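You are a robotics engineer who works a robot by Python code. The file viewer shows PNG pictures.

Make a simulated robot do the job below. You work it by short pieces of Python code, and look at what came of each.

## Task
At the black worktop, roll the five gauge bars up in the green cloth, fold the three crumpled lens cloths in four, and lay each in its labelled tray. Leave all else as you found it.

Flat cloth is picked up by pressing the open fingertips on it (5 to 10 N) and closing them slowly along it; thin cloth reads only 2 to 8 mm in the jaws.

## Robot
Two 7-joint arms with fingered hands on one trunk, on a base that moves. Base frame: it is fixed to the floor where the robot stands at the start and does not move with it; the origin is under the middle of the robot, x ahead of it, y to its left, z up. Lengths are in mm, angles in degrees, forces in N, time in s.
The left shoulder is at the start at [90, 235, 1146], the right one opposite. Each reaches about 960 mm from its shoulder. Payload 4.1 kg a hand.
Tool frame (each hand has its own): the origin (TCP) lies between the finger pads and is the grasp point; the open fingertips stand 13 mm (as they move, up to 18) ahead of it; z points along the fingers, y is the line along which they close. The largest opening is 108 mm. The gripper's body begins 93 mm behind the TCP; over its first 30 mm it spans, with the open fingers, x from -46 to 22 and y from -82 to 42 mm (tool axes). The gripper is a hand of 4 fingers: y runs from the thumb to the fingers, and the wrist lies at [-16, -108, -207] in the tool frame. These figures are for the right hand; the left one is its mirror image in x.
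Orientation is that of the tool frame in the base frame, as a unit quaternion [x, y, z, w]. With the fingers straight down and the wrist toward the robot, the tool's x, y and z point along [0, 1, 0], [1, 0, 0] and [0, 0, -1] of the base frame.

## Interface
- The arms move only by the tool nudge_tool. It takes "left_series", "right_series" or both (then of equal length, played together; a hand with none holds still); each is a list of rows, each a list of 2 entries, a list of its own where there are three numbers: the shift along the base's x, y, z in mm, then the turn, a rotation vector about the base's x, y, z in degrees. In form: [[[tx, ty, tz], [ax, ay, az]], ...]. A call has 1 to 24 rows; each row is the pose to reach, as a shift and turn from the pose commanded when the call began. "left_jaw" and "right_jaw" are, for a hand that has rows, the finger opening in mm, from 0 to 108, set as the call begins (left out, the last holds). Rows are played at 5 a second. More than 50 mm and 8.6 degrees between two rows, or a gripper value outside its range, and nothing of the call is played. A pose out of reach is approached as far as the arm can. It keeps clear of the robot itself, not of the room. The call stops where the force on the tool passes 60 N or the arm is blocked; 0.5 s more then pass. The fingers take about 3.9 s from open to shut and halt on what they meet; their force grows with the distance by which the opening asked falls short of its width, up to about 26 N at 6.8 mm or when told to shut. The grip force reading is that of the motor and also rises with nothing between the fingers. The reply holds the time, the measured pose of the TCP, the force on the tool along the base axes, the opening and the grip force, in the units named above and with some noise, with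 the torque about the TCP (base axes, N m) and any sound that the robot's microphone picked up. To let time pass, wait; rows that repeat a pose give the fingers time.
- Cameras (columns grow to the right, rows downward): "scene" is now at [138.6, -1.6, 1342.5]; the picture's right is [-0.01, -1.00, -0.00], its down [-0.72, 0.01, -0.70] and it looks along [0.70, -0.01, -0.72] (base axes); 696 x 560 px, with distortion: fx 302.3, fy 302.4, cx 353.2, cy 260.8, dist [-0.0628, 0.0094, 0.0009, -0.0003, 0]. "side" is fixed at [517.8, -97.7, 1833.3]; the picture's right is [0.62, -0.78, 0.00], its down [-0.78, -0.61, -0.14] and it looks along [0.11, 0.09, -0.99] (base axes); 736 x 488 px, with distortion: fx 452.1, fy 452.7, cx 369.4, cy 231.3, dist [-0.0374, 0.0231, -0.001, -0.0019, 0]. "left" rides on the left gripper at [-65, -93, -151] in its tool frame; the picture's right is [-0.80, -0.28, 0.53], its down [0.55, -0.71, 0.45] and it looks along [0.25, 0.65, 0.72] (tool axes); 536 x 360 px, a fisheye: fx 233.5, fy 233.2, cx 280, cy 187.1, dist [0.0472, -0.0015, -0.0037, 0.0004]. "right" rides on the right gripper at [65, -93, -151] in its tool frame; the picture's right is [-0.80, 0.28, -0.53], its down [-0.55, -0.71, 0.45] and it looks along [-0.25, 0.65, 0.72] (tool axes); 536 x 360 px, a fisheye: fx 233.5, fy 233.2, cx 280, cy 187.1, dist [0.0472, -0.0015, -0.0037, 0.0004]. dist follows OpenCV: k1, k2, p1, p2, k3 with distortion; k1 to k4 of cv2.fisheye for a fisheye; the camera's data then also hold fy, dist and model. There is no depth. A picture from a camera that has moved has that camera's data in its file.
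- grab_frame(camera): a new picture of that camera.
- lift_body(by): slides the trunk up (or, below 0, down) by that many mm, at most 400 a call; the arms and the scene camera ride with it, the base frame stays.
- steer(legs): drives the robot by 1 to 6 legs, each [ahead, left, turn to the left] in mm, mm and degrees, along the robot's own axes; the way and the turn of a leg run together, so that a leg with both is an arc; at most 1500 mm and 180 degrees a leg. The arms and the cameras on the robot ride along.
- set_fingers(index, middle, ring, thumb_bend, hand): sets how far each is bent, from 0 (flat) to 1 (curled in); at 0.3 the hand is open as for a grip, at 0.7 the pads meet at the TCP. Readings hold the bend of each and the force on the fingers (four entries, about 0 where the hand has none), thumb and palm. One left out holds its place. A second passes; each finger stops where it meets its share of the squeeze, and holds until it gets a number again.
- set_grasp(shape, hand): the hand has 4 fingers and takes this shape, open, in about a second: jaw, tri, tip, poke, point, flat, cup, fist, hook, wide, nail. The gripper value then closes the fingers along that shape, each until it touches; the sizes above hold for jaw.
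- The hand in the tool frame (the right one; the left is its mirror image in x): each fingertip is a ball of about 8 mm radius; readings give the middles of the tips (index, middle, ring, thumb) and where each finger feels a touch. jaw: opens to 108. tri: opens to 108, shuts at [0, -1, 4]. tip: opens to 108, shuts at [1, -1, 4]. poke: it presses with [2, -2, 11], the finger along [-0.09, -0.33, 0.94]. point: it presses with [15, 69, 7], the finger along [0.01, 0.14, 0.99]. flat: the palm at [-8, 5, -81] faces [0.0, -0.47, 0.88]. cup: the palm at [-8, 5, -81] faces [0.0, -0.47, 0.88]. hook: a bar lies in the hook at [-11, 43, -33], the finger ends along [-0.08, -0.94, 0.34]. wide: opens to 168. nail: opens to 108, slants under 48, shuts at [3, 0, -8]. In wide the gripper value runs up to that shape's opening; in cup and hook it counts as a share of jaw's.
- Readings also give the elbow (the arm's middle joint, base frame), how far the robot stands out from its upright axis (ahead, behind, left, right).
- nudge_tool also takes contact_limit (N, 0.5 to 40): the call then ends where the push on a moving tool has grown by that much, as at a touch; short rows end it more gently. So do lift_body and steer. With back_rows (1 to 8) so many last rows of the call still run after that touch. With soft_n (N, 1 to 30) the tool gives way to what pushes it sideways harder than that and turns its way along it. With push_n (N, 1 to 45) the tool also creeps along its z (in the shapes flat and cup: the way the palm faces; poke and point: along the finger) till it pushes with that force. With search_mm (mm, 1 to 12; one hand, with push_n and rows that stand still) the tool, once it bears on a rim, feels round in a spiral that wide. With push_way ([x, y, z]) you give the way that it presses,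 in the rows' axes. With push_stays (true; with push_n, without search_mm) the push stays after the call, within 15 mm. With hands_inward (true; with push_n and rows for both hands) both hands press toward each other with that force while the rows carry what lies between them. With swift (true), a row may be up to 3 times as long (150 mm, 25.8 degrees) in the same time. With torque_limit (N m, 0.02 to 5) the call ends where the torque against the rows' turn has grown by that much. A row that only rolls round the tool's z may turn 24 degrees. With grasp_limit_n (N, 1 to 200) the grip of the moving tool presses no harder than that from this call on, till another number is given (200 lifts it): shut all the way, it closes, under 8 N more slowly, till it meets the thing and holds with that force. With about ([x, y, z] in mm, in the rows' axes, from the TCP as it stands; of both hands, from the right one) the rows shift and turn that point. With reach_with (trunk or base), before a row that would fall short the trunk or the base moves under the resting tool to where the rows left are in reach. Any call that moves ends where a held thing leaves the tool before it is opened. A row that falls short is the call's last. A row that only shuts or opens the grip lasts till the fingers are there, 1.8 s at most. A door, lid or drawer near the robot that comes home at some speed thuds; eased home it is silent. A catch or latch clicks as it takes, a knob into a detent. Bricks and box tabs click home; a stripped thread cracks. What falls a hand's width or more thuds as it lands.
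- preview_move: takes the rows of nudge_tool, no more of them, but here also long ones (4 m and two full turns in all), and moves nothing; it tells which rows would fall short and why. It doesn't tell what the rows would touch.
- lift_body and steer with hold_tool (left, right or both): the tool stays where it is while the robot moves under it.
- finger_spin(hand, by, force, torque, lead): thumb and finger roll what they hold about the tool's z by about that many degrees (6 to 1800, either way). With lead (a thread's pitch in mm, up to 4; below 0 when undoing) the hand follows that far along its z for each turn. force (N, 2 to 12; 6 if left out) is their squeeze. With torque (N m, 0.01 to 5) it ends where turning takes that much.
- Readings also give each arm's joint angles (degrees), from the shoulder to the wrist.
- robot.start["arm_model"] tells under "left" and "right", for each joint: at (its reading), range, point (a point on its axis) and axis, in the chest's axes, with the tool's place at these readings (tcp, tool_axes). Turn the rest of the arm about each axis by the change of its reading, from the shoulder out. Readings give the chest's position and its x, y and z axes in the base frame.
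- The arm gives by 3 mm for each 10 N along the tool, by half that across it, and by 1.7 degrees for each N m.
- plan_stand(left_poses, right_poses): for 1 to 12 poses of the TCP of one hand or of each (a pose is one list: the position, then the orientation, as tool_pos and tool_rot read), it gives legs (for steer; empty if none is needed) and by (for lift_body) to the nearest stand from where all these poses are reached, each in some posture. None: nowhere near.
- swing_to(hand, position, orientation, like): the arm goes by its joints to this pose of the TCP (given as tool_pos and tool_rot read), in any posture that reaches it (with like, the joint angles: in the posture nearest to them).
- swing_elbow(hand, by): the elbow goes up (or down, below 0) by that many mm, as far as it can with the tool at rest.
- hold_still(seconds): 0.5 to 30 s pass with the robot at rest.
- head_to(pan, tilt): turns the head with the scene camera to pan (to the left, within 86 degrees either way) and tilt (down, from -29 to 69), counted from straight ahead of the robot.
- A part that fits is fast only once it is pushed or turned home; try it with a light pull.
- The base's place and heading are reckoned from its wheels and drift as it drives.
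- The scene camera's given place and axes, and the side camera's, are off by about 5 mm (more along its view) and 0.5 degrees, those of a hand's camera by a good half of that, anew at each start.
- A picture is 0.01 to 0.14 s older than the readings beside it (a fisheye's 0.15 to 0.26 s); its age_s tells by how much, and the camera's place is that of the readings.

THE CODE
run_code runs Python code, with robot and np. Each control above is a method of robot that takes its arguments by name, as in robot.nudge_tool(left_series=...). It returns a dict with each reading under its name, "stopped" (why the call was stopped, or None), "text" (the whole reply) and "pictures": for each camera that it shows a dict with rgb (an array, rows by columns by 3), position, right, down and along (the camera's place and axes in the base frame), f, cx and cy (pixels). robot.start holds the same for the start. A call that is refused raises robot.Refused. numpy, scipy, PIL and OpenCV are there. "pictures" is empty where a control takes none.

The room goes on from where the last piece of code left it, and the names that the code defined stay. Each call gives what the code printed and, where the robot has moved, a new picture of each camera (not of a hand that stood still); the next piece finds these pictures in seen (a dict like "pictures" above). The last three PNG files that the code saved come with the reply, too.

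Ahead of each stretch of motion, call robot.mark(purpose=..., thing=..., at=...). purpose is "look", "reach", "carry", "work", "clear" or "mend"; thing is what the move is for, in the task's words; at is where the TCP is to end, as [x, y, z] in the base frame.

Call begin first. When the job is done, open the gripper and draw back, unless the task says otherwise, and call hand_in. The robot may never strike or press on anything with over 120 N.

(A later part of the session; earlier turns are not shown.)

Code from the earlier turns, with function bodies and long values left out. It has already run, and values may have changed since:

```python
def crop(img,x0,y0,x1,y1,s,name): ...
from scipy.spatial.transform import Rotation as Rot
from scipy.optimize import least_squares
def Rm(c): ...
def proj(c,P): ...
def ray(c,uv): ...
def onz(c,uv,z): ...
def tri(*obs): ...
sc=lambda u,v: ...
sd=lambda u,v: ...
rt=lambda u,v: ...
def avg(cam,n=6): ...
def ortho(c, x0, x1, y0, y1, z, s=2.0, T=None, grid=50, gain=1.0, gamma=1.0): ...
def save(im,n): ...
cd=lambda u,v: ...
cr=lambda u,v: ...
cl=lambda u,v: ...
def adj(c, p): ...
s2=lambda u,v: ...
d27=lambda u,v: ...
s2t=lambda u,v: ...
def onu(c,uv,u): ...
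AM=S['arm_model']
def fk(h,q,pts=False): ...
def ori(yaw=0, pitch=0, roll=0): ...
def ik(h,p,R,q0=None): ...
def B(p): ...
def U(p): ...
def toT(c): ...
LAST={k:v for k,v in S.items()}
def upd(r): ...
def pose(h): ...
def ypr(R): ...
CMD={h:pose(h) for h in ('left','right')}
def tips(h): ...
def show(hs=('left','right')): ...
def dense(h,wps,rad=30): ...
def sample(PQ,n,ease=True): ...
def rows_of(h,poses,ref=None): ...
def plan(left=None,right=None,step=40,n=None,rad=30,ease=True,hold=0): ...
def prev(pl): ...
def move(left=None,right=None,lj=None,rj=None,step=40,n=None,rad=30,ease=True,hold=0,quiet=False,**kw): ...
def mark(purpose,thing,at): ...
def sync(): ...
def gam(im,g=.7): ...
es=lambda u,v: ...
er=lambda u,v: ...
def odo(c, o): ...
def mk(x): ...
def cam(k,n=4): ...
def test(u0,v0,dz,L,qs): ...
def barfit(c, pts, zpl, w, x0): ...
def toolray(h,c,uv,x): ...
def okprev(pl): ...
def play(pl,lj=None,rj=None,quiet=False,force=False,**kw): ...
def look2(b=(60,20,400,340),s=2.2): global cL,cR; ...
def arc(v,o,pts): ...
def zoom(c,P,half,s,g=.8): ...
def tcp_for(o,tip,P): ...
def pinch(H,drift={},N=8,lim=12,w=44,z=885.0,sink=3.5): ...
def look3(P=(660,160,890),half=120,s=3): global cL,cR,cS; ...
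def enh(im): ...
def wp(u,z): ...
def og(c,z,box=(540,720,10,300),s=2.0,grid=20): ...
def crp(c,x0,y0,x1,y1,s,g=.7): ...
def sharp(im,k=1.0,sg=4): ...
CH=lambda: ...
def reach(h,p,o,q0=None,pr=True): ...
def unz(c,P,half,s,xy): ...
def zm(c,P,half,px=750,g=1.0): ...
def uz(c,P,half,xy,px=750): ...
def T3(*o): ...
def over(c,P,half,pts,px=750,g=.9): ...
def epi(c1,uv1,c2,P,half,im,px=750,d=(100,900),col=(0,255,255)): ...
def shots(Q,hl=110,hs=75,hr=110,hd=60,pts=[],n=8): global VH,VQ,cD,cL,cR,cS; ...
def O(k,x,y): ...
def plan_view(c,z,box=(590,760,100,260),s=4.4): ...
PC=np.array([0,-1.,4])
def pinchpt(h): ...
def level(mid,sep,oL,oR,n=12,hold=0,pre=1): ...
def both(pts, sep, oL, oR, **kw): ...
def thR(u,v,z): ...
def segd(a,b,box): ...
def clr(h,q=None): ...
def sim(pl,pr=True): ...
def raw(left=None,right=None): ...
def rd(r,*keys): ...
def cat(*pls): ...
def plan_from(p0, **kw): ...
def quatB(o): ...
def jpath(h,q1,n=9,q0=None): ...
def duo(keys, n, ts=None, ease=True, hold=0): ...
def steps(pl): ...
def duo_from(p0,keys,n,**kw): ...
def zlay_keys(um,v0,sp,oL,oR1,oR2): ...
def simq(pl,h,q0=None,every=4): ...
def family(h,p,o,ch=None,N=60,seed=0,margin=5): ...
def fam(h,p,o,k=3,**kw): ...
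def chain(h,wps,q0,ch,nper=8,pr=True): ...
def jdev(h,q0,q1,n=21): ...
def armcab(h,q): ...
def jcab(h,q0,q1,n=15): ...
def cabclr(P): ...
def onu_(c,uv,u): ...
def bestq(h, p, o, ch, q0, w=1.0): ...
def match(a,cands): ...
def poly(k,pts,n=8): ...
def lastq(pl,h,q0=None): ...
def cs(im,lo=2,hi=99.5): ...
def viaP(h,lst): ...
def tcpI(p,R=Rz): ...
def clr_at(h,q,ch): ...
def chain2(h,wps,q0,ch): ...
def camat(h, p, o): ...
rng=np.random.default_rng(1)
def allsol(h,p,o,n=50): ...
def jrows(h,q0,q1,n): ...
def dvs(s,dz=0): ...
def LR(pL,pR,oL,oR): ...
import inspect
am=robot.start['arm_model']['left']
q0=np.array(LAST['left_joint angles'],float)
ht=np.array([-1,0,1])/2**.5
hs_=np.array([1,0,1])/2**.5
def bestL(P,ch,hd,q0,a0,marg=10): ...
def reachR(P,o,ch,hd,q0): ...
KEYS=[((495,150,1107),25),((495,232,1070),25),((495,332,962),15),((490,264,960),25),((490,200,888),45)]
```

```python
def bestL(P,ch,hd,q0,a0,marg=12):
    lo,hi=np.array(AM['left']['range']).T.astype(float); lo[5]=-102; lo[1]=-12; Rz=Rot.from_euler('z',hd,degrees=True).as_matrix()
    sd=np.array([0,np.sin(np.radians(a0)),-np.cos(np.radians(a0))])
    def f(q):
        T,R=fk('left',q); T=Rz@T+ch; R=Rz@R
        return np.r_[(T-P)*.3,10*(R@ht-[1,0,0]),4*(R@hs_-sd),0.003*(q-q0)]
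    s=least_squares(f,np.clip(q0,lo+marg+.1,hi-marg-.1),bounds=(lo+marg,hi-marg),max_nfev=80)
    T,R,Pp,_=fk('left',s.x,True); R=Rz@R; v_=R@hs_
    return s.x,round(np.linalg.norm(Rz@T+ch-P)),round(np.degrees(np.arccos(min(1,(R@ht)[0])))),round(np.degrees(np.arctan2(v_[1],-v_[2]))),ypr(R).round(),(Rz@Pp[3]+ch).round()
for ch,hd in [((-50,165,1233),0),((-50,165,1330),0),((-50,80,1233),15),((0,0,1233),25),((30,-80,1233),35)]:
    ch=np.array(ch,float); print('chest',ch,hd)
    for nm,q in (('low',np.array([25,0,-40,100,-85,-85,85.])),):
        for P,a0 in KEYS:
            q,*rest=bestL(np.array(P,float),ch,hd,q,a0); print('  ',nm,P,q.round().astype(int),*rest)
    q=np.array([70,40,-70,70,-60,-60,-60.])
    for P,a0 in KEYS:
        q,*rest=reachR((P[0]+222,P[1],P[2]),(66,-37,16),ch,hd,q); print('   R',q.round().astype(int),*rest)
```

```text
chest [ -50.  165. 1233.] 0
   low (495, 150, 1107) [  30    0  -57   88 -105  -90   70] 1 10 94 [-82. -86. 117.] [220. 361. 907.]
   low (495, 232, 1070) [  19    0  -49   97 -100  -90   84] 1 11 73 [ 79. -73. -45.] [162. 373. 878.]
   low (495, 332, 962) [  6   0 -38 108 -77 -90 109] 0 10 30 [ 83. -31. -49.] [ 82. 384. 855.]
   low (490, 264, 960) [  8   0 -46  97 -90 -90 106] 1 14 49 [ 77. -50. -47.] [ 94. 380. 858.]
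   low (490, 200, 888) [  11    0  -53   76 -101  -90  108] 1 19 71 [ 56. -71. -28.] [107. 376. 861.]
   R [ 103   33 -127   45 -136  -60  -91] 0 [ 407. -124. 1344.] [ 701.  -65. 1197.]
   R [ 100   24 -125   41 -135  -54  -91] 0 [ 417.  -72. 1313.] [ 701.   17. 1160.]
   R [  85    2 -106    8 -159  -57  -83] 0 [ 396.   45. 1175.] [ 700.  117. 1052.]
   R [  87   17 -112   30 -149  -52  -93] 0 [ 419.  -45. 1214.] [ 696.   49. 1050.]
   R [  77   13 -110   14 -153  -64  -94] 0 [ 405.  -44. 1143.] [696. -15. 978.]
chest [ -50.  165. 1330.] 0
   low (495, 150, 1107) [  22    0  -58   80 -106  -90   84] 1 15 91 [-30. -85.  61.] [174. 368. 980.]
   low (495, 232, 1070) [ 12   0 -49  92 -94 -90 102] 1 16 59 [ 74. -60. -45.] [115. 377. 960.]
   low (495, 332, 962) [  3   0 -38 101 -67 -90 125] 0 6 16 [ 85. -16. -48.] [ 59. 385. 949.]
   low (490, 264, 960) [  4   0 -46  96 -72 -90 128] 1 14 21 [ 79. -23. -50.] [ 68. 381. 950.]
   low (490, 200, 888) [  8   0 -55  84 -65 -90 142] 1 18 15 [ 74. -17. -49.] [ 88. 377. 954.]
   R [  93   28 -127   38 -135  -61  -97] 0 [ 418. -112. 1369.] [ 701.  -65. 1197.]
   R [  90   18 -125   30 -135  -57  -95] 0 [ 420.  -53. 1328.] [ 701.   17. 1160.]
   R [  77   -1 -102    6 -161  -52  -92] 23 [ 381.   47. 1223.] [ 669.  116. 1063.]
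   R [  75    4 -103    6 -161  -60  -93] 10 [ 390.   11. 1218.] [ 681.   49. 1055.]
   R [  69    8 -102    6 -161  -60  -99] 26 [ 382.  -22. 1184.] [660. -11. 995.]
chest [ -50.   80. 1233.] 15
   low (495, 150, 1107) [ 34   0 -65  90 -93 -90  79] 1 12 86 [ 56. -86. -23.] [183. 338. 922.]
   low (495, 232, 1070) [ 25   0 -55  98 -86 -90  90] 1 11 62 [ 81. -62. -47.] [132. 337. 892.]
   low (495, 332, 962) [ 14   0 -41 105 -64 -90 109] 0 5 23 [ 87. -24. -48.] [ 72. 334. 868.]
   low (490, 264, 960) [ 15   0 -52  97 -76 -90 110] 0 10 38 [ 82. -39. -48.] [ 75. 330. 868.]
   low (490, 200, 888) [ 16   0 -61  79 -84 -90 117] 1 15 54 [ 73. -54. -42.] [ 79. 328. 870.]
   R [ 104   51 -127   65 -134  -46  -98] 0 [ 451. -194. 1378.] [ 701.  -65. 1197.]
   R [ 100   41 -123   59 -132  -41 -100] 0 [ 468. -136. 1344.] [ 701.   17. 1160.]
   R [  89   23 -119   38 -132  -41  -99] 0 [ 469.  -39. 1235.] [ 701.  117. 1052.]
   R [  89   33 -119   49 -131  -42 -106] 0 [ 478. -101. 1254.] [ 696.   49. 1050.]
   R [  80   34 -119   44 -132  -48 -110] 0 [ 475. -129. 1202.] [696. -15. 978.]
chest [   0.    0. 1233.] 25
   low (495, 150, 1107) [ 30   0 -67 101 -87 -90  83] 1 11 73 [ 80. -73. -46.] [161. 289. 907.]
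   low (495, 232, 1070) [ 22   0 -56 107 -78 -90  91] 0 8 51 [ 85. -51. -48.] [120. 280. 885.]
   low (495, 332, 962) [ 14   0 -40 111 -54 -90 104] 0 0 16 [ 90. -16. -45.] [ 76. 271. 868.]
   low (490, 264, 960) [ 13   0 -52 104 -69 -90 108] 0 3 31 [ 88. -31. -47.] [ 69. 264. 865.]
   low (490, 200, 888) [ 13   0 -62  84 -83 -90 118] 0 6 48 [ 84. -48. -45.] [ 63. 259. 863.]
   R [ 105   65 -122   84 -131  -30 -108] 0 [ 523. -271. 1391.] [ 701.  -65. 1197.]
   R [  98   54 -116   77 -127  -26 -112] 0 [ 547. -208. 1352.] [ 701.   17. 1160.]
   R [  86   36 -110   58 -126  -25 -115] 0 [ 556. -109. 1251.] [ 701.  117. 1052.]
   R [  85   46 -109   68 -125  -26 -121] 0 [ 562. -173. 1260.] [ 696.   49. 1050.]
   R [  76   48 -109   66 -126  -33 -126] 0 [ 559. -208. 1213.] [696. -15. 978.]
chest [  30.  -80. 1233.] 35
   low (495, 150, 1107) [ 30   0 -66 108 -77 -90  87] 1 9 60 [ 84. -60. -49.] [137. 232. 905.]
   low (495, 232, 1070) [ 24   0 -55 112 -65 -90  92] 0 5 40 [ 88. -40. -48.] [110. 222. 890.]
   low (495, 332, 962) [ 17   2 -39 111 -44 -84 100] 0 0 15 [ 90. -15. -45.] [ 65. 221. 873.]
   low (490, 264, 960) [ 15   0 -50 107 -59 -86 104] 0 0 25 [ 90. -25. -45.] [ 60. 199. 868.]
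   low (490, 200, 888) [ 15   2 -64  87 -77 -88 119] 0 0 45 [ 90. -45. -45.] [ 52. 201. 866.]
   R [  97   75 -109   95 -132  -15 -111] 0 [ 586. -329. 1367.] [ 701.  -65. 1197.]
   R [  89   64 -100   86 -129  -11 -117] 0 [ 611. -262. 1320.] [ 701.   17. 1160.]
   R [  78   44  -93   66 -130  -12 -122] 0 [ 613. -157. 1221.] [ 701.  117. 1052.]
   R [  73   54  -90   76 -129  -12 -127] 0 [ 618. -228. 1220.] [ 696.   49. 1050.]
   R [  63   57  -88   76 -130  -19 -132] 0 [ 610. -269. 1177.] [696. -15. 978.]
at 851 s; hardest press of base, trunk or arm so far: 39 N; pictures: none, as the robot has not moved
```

```python
def oA(al,dev=0,inpl=0):
    # left hand: top hem along +u (turned by dev about z), side hem al deg from straight down toward +v
    R=ori(90,0,-45+inpl)
    return Rot.from_euler('z',dev,degrees=True).as_matrix()@Rot.from_euler('x',al,degrees=True).as_matrix()@R
def prevL(keys,h='left'):
    rows=[(np.array(p,float),o if np.ndim(o)==2 else ori(*o)) for p,o in keys]
    r=robot.preview_move(**{h+'_series':rows_of(h,rows)}); return r['text']
for al,dev,inpl in [(85,0,0),(85,-15,0),(85,-25,0),(70,-15,0),(70,-25,0),(55,-25,0),(55,-35,0)]:
    o=oA(al,dev,inpl)
    keys=[((590,270,1170),(-55,-20,-12)),((570,280,1135),(-10,-35,-20)),((545,250,1120),oA(al-15,dev-30,inpl)),((510,190,1112),oA(al,dev-10,inpl)),((495,150,1107),o),((495,190,1098),o),((495,232,1070),o),((495,284,1014),o),((495,332,962),o),((490,264,960),o),((490,200,888),o)]
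    print(al,dev,ypr(o).round(),prevL(keys)[:700],'\n')
```

```text
85 0 [ 90. -85. -45.] every row is in reach
left fingertips at the last pose, as now bent (base frame): [[535.0, 60.0, 893.0], [470.0, 36.0, 889.0], [455.0, 48.0, 887.0], [534.0, 60.0, 880.0]] 

85 -15 [ 75. -85. -45.] every row is in reach
left fingertips at the last pose, as now bent (base frame): [[535.0, 58.0, 893.0], [466.0, 52.0, 889.0], [454.0, 68.0, 887.0], [535.0, 58.0, 880.0]] 

85 -25 [ 65. -85. -45.] every row is in reach
left fingertips at the last pose, as now bent (base frame): [[535.0, 57.0, 893.0], [466.0, 63.0, 889.0], [457.0, 81.0, 887.0], [534.0, 57.0, 880.0]] 

70 -15 [ 75. -70. -45.] every row is in reach
left fingertips at the last pose, as now bent (base frame): [[536.0, 59.0, 892.0], [467.0, 53.0, 898.0], [455.0, 68.0, 895.0], [533.0, 56.0, 880.0]] 

70 -25 [ 65. -70. -45.] every row is in reach
left fingertips at the last pose, as now bent (base frame): [[536.0, 58.0, 892.0], [467.0, 64.0, 898.0], [457.0, 81.0, 895.0], [533.0, 56.0, 880.0]] 

55 -25 [ 65. -55. -45.] every row is in reach
left fingertips at the last pose, as now bent (base frame): [[537.0, 59.0, 891.0], [470.0, 67.0, 908.0], [459.0, 83.0, 903.0], [531.0, 54.0, 880.0]] 

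55 -35 [ 55. -55. -45.] every row is in reach
left fingertips at the last pose, as now bent (base frame): [[536.0, 58.0, 891.0], [472.0, 78.0, 908.0], [465.0, 95.0, 903.0], [531.0, 54.0, 880.0]]
at 851 s; hardest press of base, trunk or arm so far: 39 N; pictures: scene, side
```

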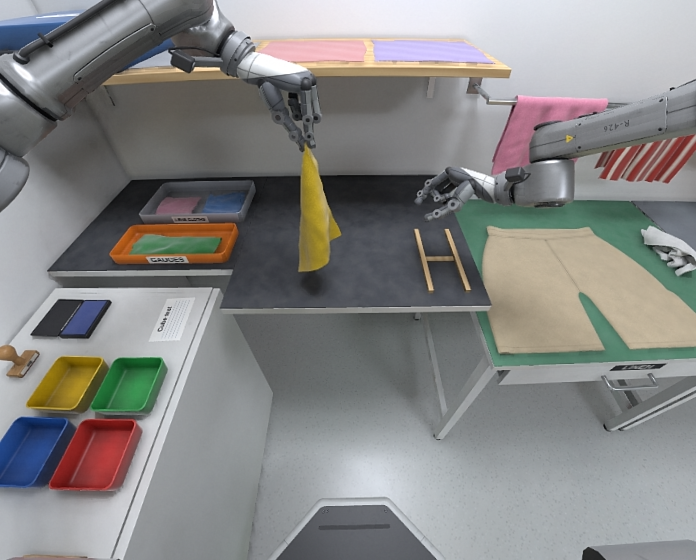

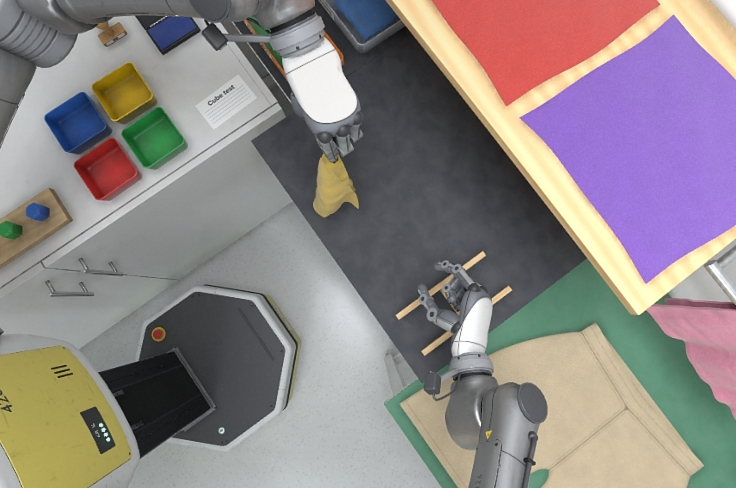

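```python
def sols(h,p,R,ch,n=40):
    lo,hi=np.array(AM[h]['range']).T; S=[]
    for i in range(n):
        q,e=ik(h,np.array(p,float)-ch,R,lo+(hi-lo)*rng.random(7))
        if e<1:
            Pp=fk(h,q,True)[2]+ch; S.append((q.round().astype(int),Pp[3].round(),round(min(cabclr(Pp[3]+(Pp[5]-Pp[3])*f_) for f_ in (0,.3,.6,1)))))
    return S
al,dev=70,-15; o=oA(al,dev)
keys=[((590,270,1170),ori(-55,-20,-12)),((570,280,1135),ori(-10,-35,-20)),((545,250,1120),oA(al-15,dev-30)),((510,190,1112),oA(al,dev-10)),((495,150,1107),o),((495,232,1070),o),((495,284,1014),o),((495,332,962),o),((490,264,960),o),((490,200,888),o)]
for p,R in keys:
    S=sols('left',p,R,CH(),50); S=[s for s in S if s[0][0]<110 and abs(s[0][2])<110]
    S.sort(key=lambda s:s[1][1])
    print(p,len(S),'min clr',min(s[2] for s in S) if S else None)
    for s in (S[:1]+S[len(S)//2:len(S)//2+1]+S[-1:]): print('    ',*s)
```

```text
(590, 270, 1170) 15 min clr 169
     [  54    8   25   90 -128  112  152] [ 361.  417. 1041.] 217
     [ 60  54 -35  88 -76  60 163] [ 323.  647. 1176.] 266
     [ 74  67 -57 112 104 -40   5] [ 297.  682. 1277.] 367
(570, 280, 1135) 27 min clr 70
     [  39  -20   38  127 -159   97  155] [249. 265. 954.] 248
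     [ 35  45 -32 135  18 -64  63] [ 252.  639. 1031.] 121
     [ 66  72 -77 132  -1 -47 110] [ 263.  711. 1244.] 329
(545, 250, 1120) 22 min clr 65
     [  4 -20 -25 121 -62 -38  54] [ 69. 261. 882.] 220
     [  25   19  -33  140  137   79 -114] [211. 502. 914.] 65
     [ 59  41 -66 140 148 112 -82] [ 352.  578. 1117.] 208
(510, 190, 1112) 27 min clr 109
     [   0  -20  -40  126   79   49 -118] [ 41. 255. 881.] 225
     [  22    1  -51  127   92   82 -121] [177. 380. 884.] 113
     [  44   15  -66  127  102  112 -117] [305. 442. 972.] 149
(495, 150, 1107) 24 min clr 164
     [   9  -20  -48  114   69   72 -116] [ 89. 250. 890.] 233
     [  16  -17  -43   92 -111  -79   84] [128. 267. 892.] 217
     [  40    2  -64  115   89  112 -123] [273. 358. 944.] 171
(495, 232, 1070) 25 min clr 99
     [  -5  -20  -40  121   66   55 -108] [ 17. 255. 880.] 225
     [  11   -3  -48  123   79   79 -116] [111. 359. 864.] 121
     [  35   12  -67  101  -81 -112   85] [259. 433. 931.] 122
(495, 284, 1014) 28 min clr 56
     [-12 -20 -33 120  60  47 -95] [-22. 258. 881.] 223
     [ 14  10 -50 100 -95 -89  94] [135. 440. 869.] 62
     [  29   21  -66  124   93  112 -108] [227. 501. 923.] 73
(495, 332, 962) 25 min clr 39
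     [-15 -20 -25 117  54  42 -81] [-39. 260. 882.] 220
     [   1    6  -35   97 -106  -73  107] [ 48. 424. 852.] 59
     [ 26  28 -67 121  95 112 -98] [202. 544. 925.] 58
(490, 264, 960) 24 min clr 60
     [-13 -20 -34 111  52  53 -83] [-29. 257. 882.] 224
     [   8    4  -46   91 -103  -85  104] [ 93. 406. 857.] 77
     [  26   18  -69  115   90  112 -101] [207. 479. 906.] 77
(490, 200, 888) 23 min clr 98
     [ -7 -20 -38  91  49  69 -75] [  4. 256. 880.] 224
     [   4   -9  -39   71 -118  -84  119] [ 67. 323. 862.] 155
     [ 24   6 -71  95  88 112 -91] [189. 405. 888.] 98
at 851 s; hardest press of base, trunk or arm so far: 39 N; pictures: none, as the robot has not moved
```

```python
oR=(18,6,76); R_=ori(*oR); Pp=np.array([599,201,1015.5]); pre=Pp-48*R_[:,2]
print(pre)
pl=plan(right=viaP('right',[(pre-45*R_[:,2]+[0,0,3],(18,3,70)),(pre,oR)]),n=9)
steps(pl); sim(pl); print(lastq(pl,'right'))
mark('reach','corner of the yellow lens cloth',Pp)
r=play(pl)
shots((600,195,1015),hl=45,hs=40,hr=70,hd=36,pts=[Pp],n=10)
print(tips('right').round(1))
```

```text
[ 614.5  157.1 1027. ]
right max step 24 deg 4.8
right min shelf clearance of arm axis 237 ik err 0 end q [  95   44 -124   75 -123  -41  -48] elbow [ 392. -203. 1315.] lowest elbow 1315
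(array([  95.,   44., -124.,   75., -123.,  -41.,  -48.]), 1000000000, 0, array([ 392., -203., 1315.]))
right joints allow a turn about the tool's z of: [130.0, -90.0]|hardest press of base, trunk or arm so far: 39 N
right p [ 616.3  154.  1027.9] ypr [18.   6.2 75.7] F [0.5 0.9 0. ] w 30.9 g 0.0 ff [0.0, 0.0, 0.0, 0.1, 0.0, 0.1] q [  96   45 -123   77 -124  -40  -48] elb [ 390. -208. 1319.]
[[ 636.5  164.9 1025.1]
 [ 627.5  103.8 1032.4]
 [ 627.4   89.3 1018.2]
 [ 591.7  149.  1028. ]]
at 853 s; hardest press of base, trunk or arm so far: 39 N; pictures: scene, right, side, a.png, b.png
```

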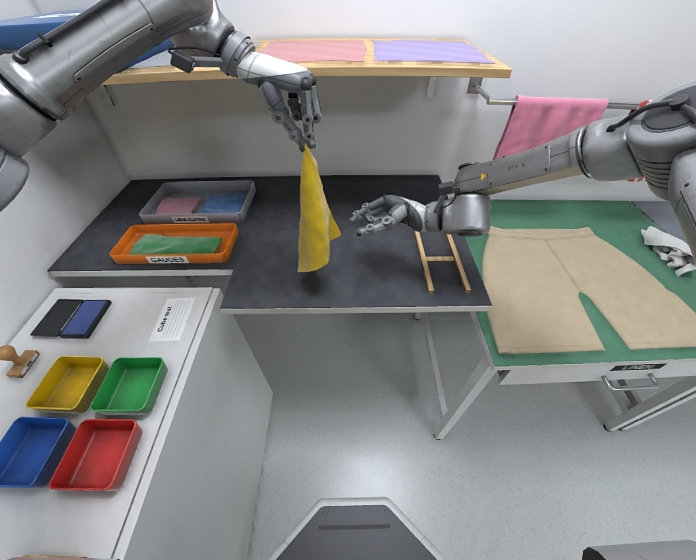

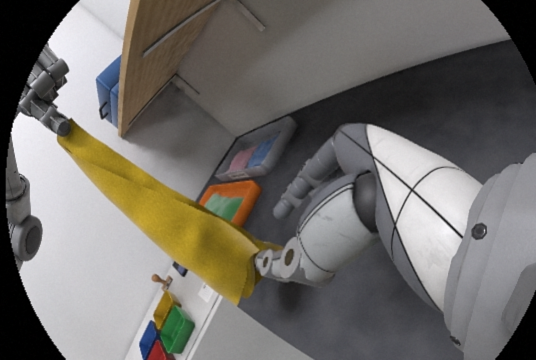

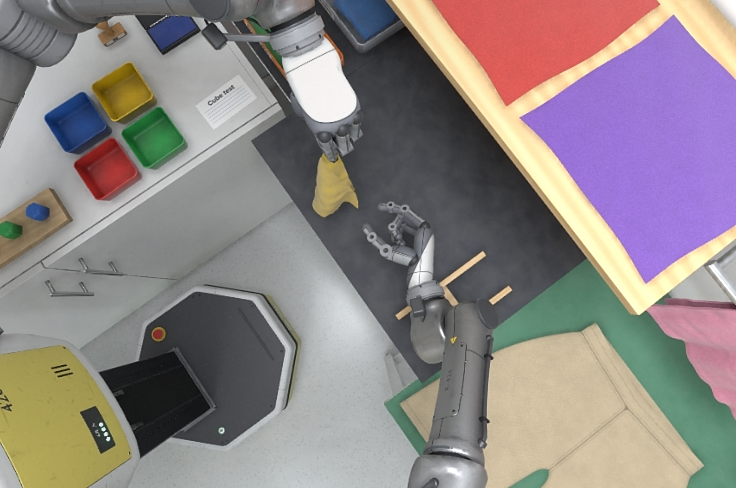

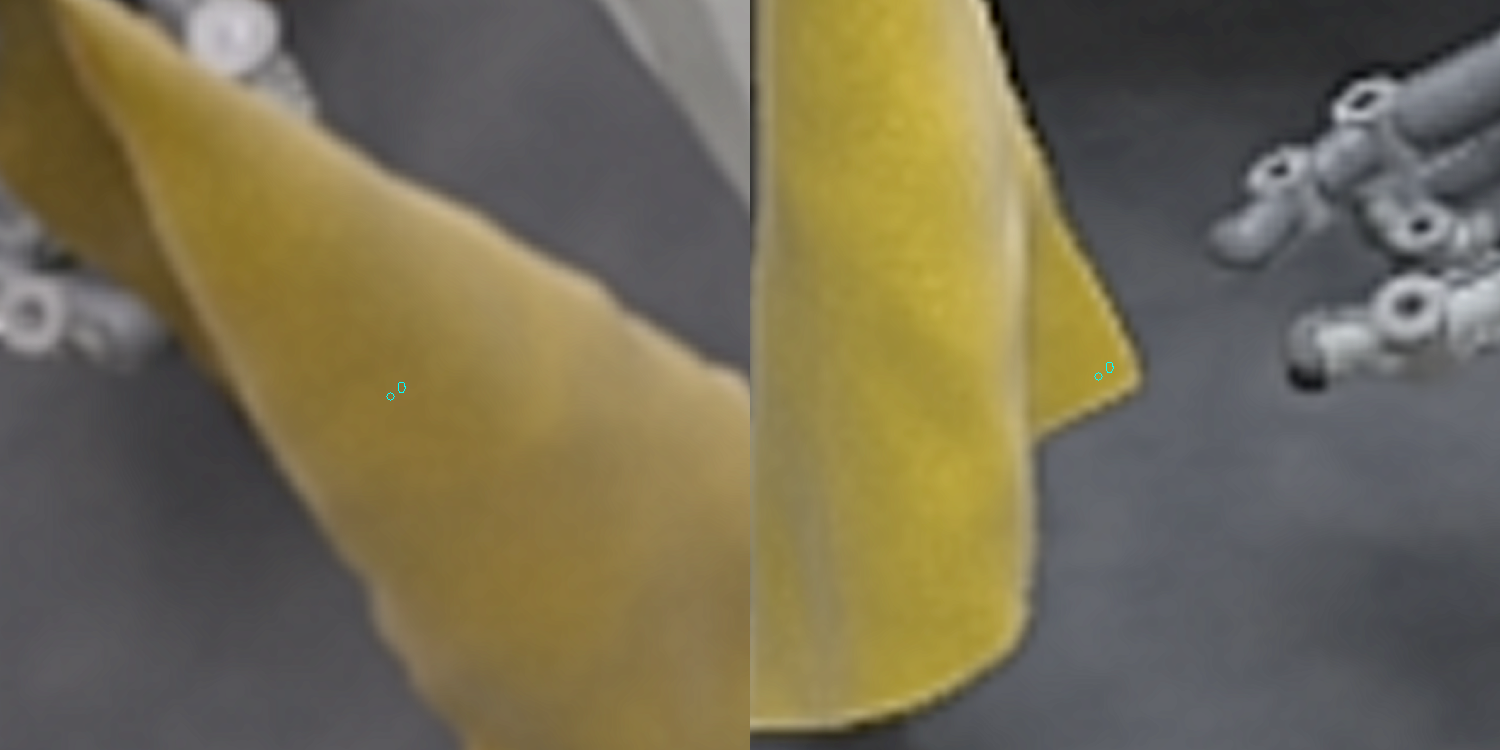

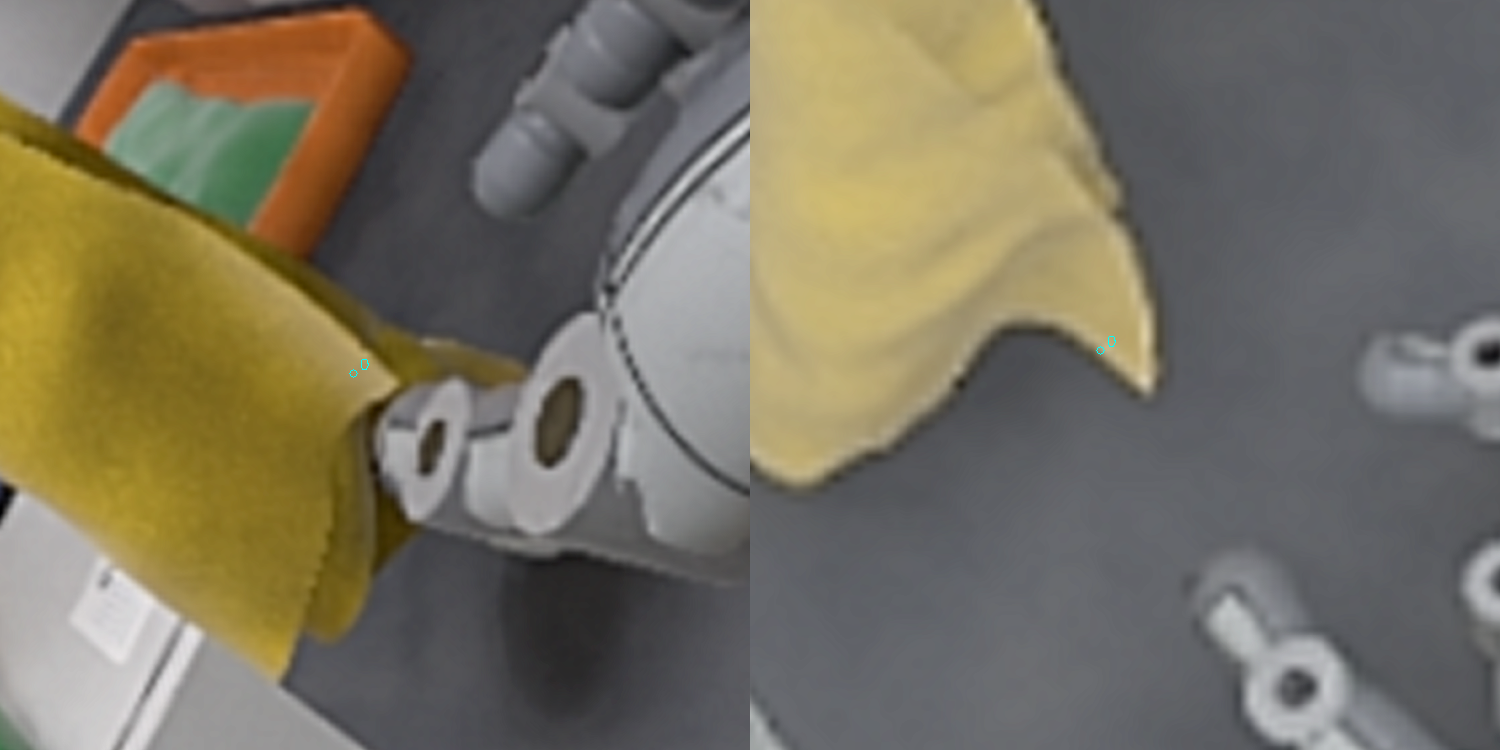

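```python
tp=tips('right')
I_=T3(O('S',1237,242),O('D',1402,372),O('R',520,174)); print(tp[0]-I_)
T_=T3(O('S',1316,354),O('D',1246,597)); print(tp[3]-T_)
C=T3(O('S',1143,383),O('D',1151,398),O('R',401,390))
C2=T3(O('S',1143,383),O('D',1151,398)); C3=T3(O('S',1143,383),O('R',401,390))
I2=T3(O('S',1237,242),O('D',1402,372)); I3=T3(O('S',1237,242),O('R',520,174))
```

```text
[ 637.9  167.4 1024.5] [1.3 2.  0.9]
[-1.4 -2.5  0.6]
[ 593.5  150.  1025.8] [1. 1.]
[-1.8 -1.   2.2]
[ 600.6  190.3 1011.8] [0.7 1.3 1.1]
[ 601.8  190.4 1010.8] [0.7 0.7]
[ 599.8  190.7 1012. ] [0.5 0.5]
[ 639.2  167.3 1022.7] [1.4 1.4]
[ 637.5  168.7 1024.4] [0. 0.]
at 853 s; hardest press of base, trunk or arm so far: 39 N; pictures: none, as the robot has not moved
```

```python
Pp=np.array([597,201.5,1019.5])
pl=plan(right=viaP('right',[(Pp,oR)]),n=5)
mark('reach','corner of the yellow lens cloth',Pp)
r=play(pl,quiet=True)
r=play({'right':[CMD['right']]*7},rj=0,grasp_limit_n=12)
shots((600,200,1018),hl=45,hs=32,hr=50,hd=30,pts=[Pp],n=10)
print(tips('right').round(1))
```

```text
right joints allow a turn about the tool's z of: [140.0, -100.0]|hardest press of base, trunk or arm so far: 39 N
right p [ 598.5  198.5 1020.7] ypr [18.1  6.2 75.6] F [ 0.6  1.1 -0.5] w 0.0 g 11.8 ff [0.0, 0.0, 0.1, 0.0, 0.0, 0.1] q [  95   43 -120   80 -119  -34  -54] elb [ 396. -194. 1311.]
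[[ 600.   204.3 1022.6]
 [ 617.1  137.6 1028.2]
 [ 617.7  125.8 1012.6]
 [ 587.5  200.4 1022. ]]
at 858 s; hardest press of base, trunk or arm so far: 39 N; pictures: scene, right, side, a.png, b.png
```

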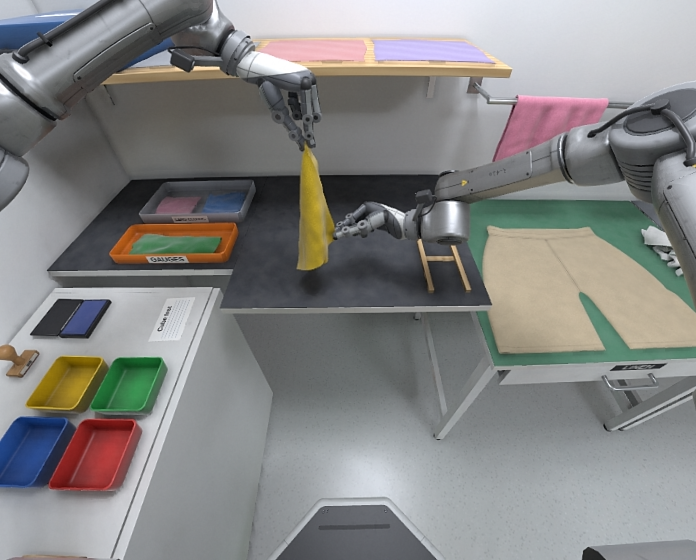

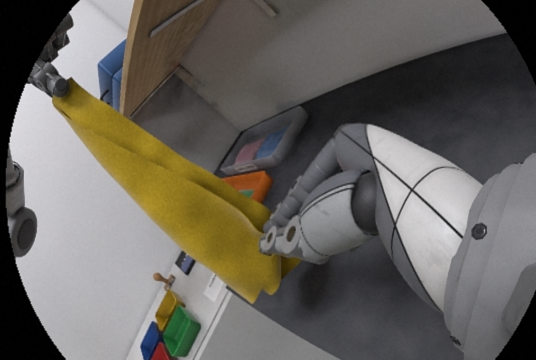

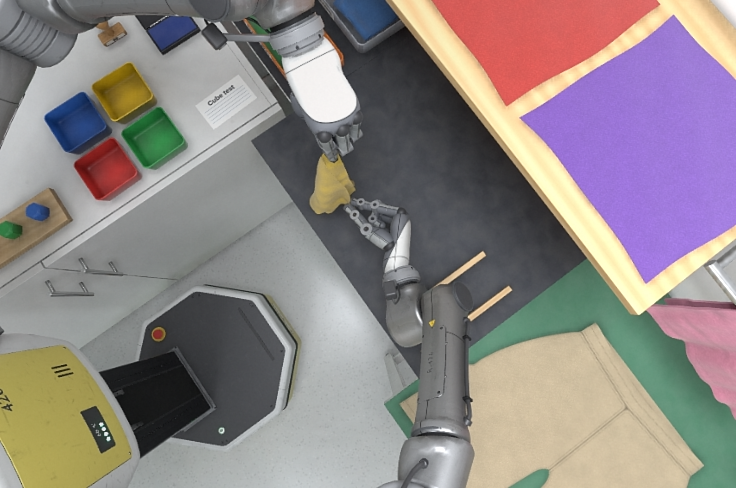

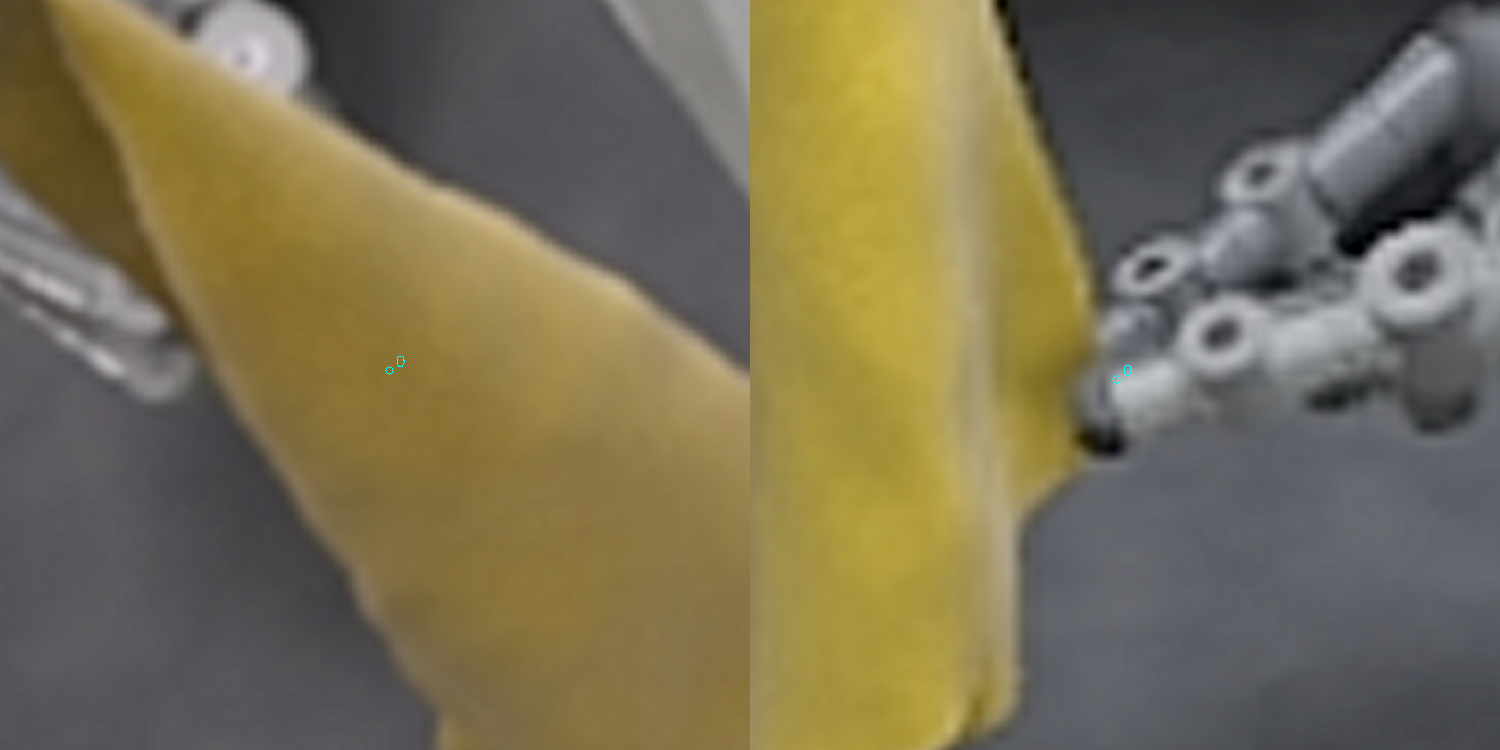

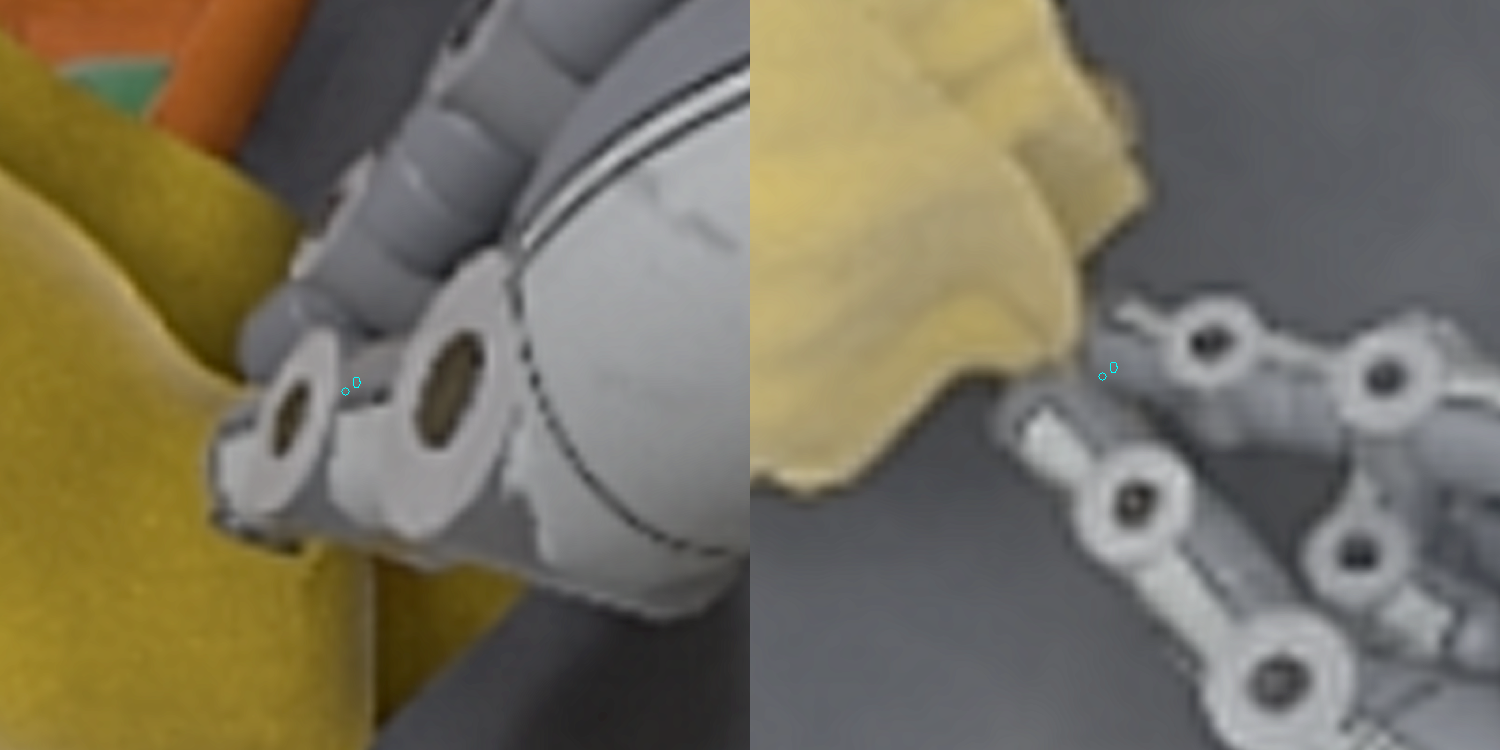

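```python
print(pinchpt('left'),pinchpt('right'))
pl=duo([LR((592,262,1213),(578,150,1060),(-72,-18,-8),(10,0,66)),LR((585,290,1200),(585,97,1135),(-40,-24,-15),(10,-10,45))],12,ts=[.45,1])
steps(pl); sim(pl); print(lastq(pl,'left'),lastq(pl,'right'))
print([round(np.linalg.norm((a[0]+a[1]@PC)-(b[0]+b[1]@PC))) for a,b in zip(pl['left'],pl['right'])])
mark('work','yellow lens cloth',pl['right'][-1][0])
r=play(pl)
shots((590,200,1080),hl=170,hs=100,hr=170,hd=90,n=6)
```

```text
[ 597.7  240.  1217.9] [ 597.   201.5 1019.5]
left max step 6 deg 5.5
right max step 15 deg 4.1
left min shelf clearance of arm axis 150 ik err 0 end q [ 84  77 -73 122  84 -25  35] elbow [ 255.  707. 1332.] lowest elbow 1311
right min shelf clearance of arm axis 234 ik err 0 end q [ 118   62 -126  103 -117   -6  -75] elbow [ 298. -271. 1453.] lowest elbow 1313
(array([ 84.,  77., -73., 122.,  84., -25.,  35.]), 402, 0, array([ 255.,  707., 1332.])) (array([ 118.,   62., -126.,  103., -117.,   -6.,  -75.]), 1000000000, 0, array([ 298., -271., 1453.]))
[199, 196, 194, 191, 190, 190, 191, 193, 195, 198, 201, 204]
left joints allow a turn about the tool's z of: [0.0, 0.0]|right joints allow a turn about the tool's z of: [20.0, -160.0]|hardest press of base, trunk or arm so far: 39 N
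left p [ 584.   291.8 1204.8] ypr [-40.  -24.2 -15.1] F [-0.8  1.  -1.6] w 0.0 g 11.8 ff [0.0, 0.0, 0.0, 0.1, 0.0, 0.0] q [ 90  78 -80 122  84 -22  37] elb [ 246.  705. 1353.]
right p [ 585.9   94.3 1139. ] ypr [ 10.2 -10.1  44.9] F [-1.4  1.6 -1.7] w 0.0 g 12.2 ff [0.0, 0.0, 0.0, 0.0, 0.0, 0.0] q [ 118   64 -125  104 -118   -5  -74] elb [ 293. -275. 1454.]
at 863 s; hardest press of base, trunk or arm so far: 39 N; pictures: scene, right, left, side, a.png, b.png
```

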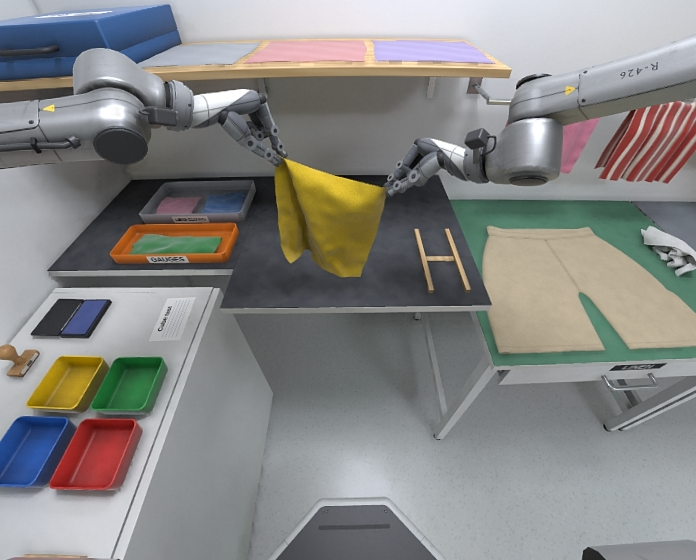

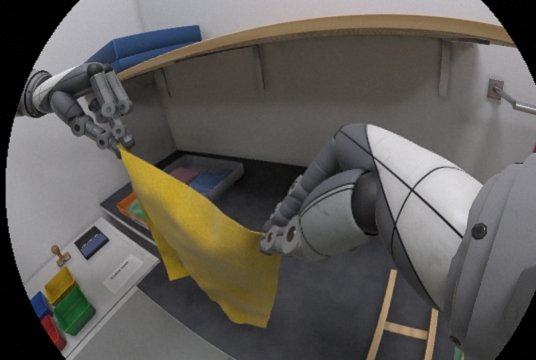

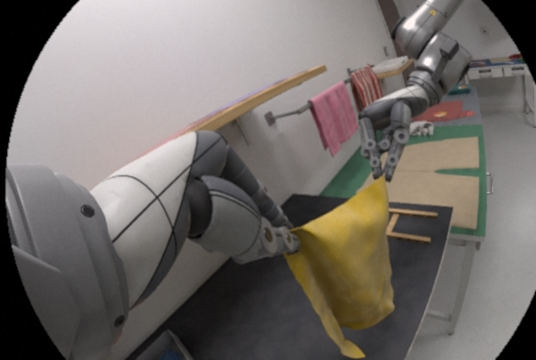

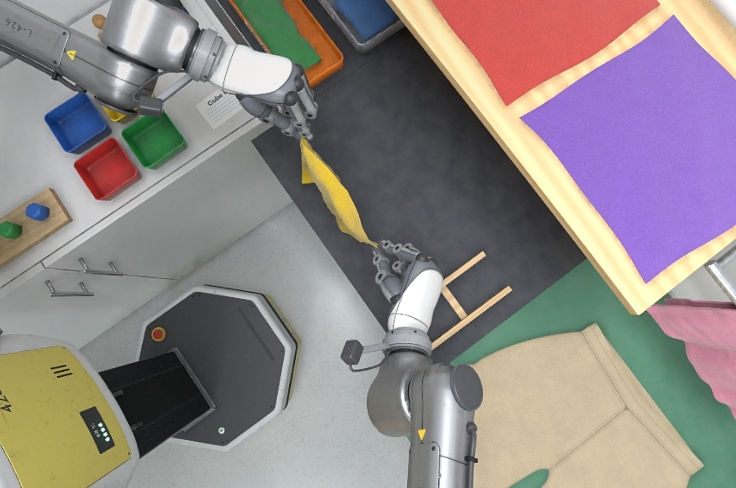

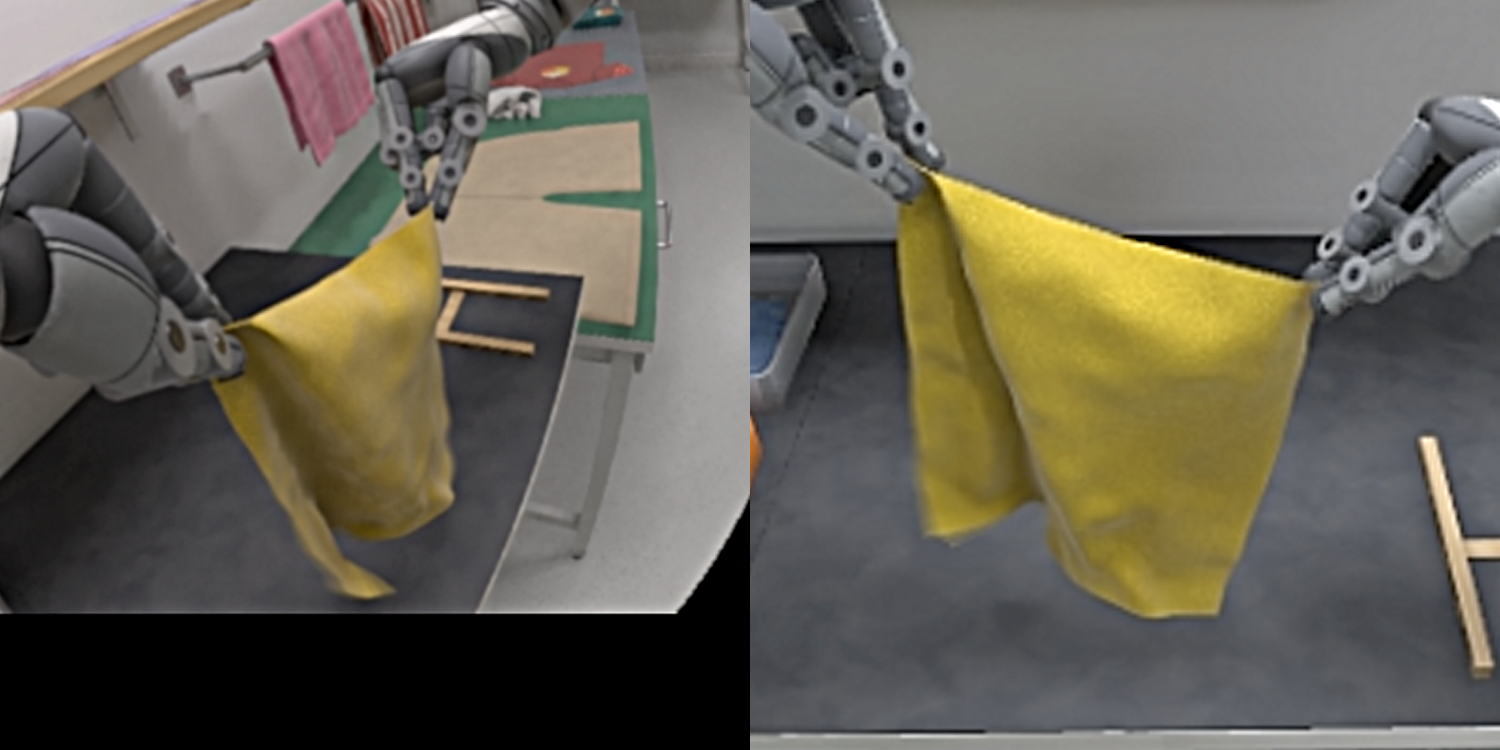

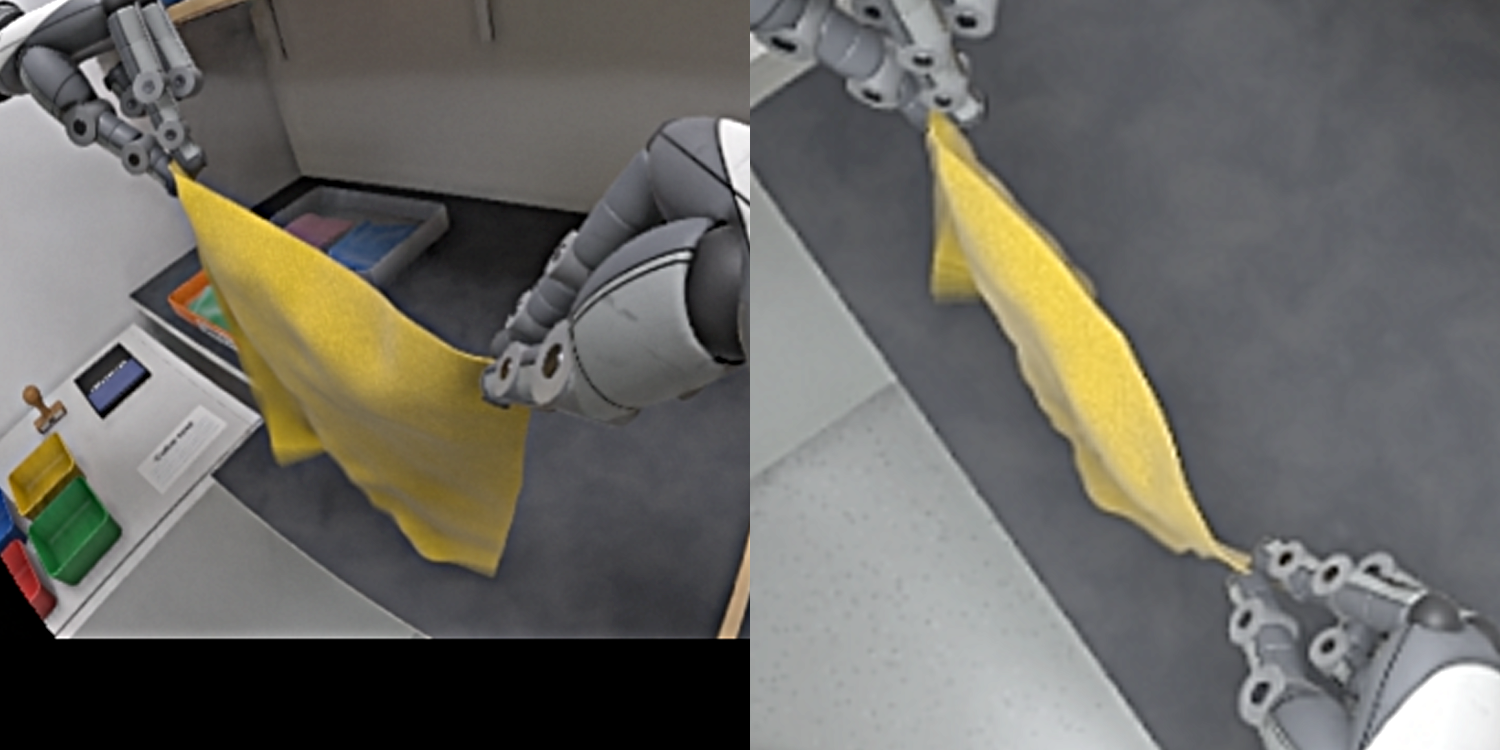

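```python
mark('carry','yellow lens cloth',CMD['left'][0]+[0,-75,0])
r=robot.steer(legs=[[0,-75,0]]); upd(r); sync(); print(r['stopped'],CH()); show()
oLh=oA(65,-15)
K=[((590,125,1150),8,208,oA(30,-100,20),(18,-18,34)),((600,108,1128),48,208,oA(50,-52,4),(42,-30,22)),((603,85,1118),90,212,oLh,(66,-37,16))]
pl=duo(K,24,ts=[.27,.64,1])
steps(pl); sim(pl); print(lastq(pl,'left'),lastq(pl,'right')); print(okprev(pl))
```

```text
None [ -49.4   89.3 1232.9]
left p [ 584.9  214.3 1205.2] ypr [-40.1 -23.9 -15. ] F [-3.8  2.6  1. ] w 0.0 g 11.1 ff [0.0, 0.0, 0.1, 0.0, 0.0, 0.0] q [ 90  78 -80 122  84 -22  37] elb [ 247.  629. 1353.]
right p [ 586.4   17.2 1139. ] ypr [ 10.1 -10.1  45.1] F [ 0.3  2.5 -2.2] w 0.0 g 12.3 ff [0.1, 0.1, 0.1, 0.1, 0.1, 0.1] q [ 118   64 -125  104 -118   -5  -74] elb [ 294. -351. 1454.]
left max step 13 deg 5.8
right max step 12 deg 3.3
left min shelf clearance of arm axis 204 ik err 0 end q [  40   -1  -62   95  -82 -112   79] elbow [271. 265. 946.] lowest elbow 946
right min shelf clearance of arm axis 104 ik err 0 end q [ 102   37 -115   51 -148  -54  -87] elbow [ 402. -224. 1349.] lowest elbow 1349
(array([  40.,   -1.,  -62.,   95.,  -82., -112.,   79.]), 147, 0, array([271., 265., 946.])) (array([ 102.,   37., -115.,   51., -148.,  -54.,  -87.]), 1000000000, 0, array([ 402., -224., 1349.]))
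True
at 867 s; hardest press of base, trunk or arm so far: 39 N; pictures: scene, right, left, side
```

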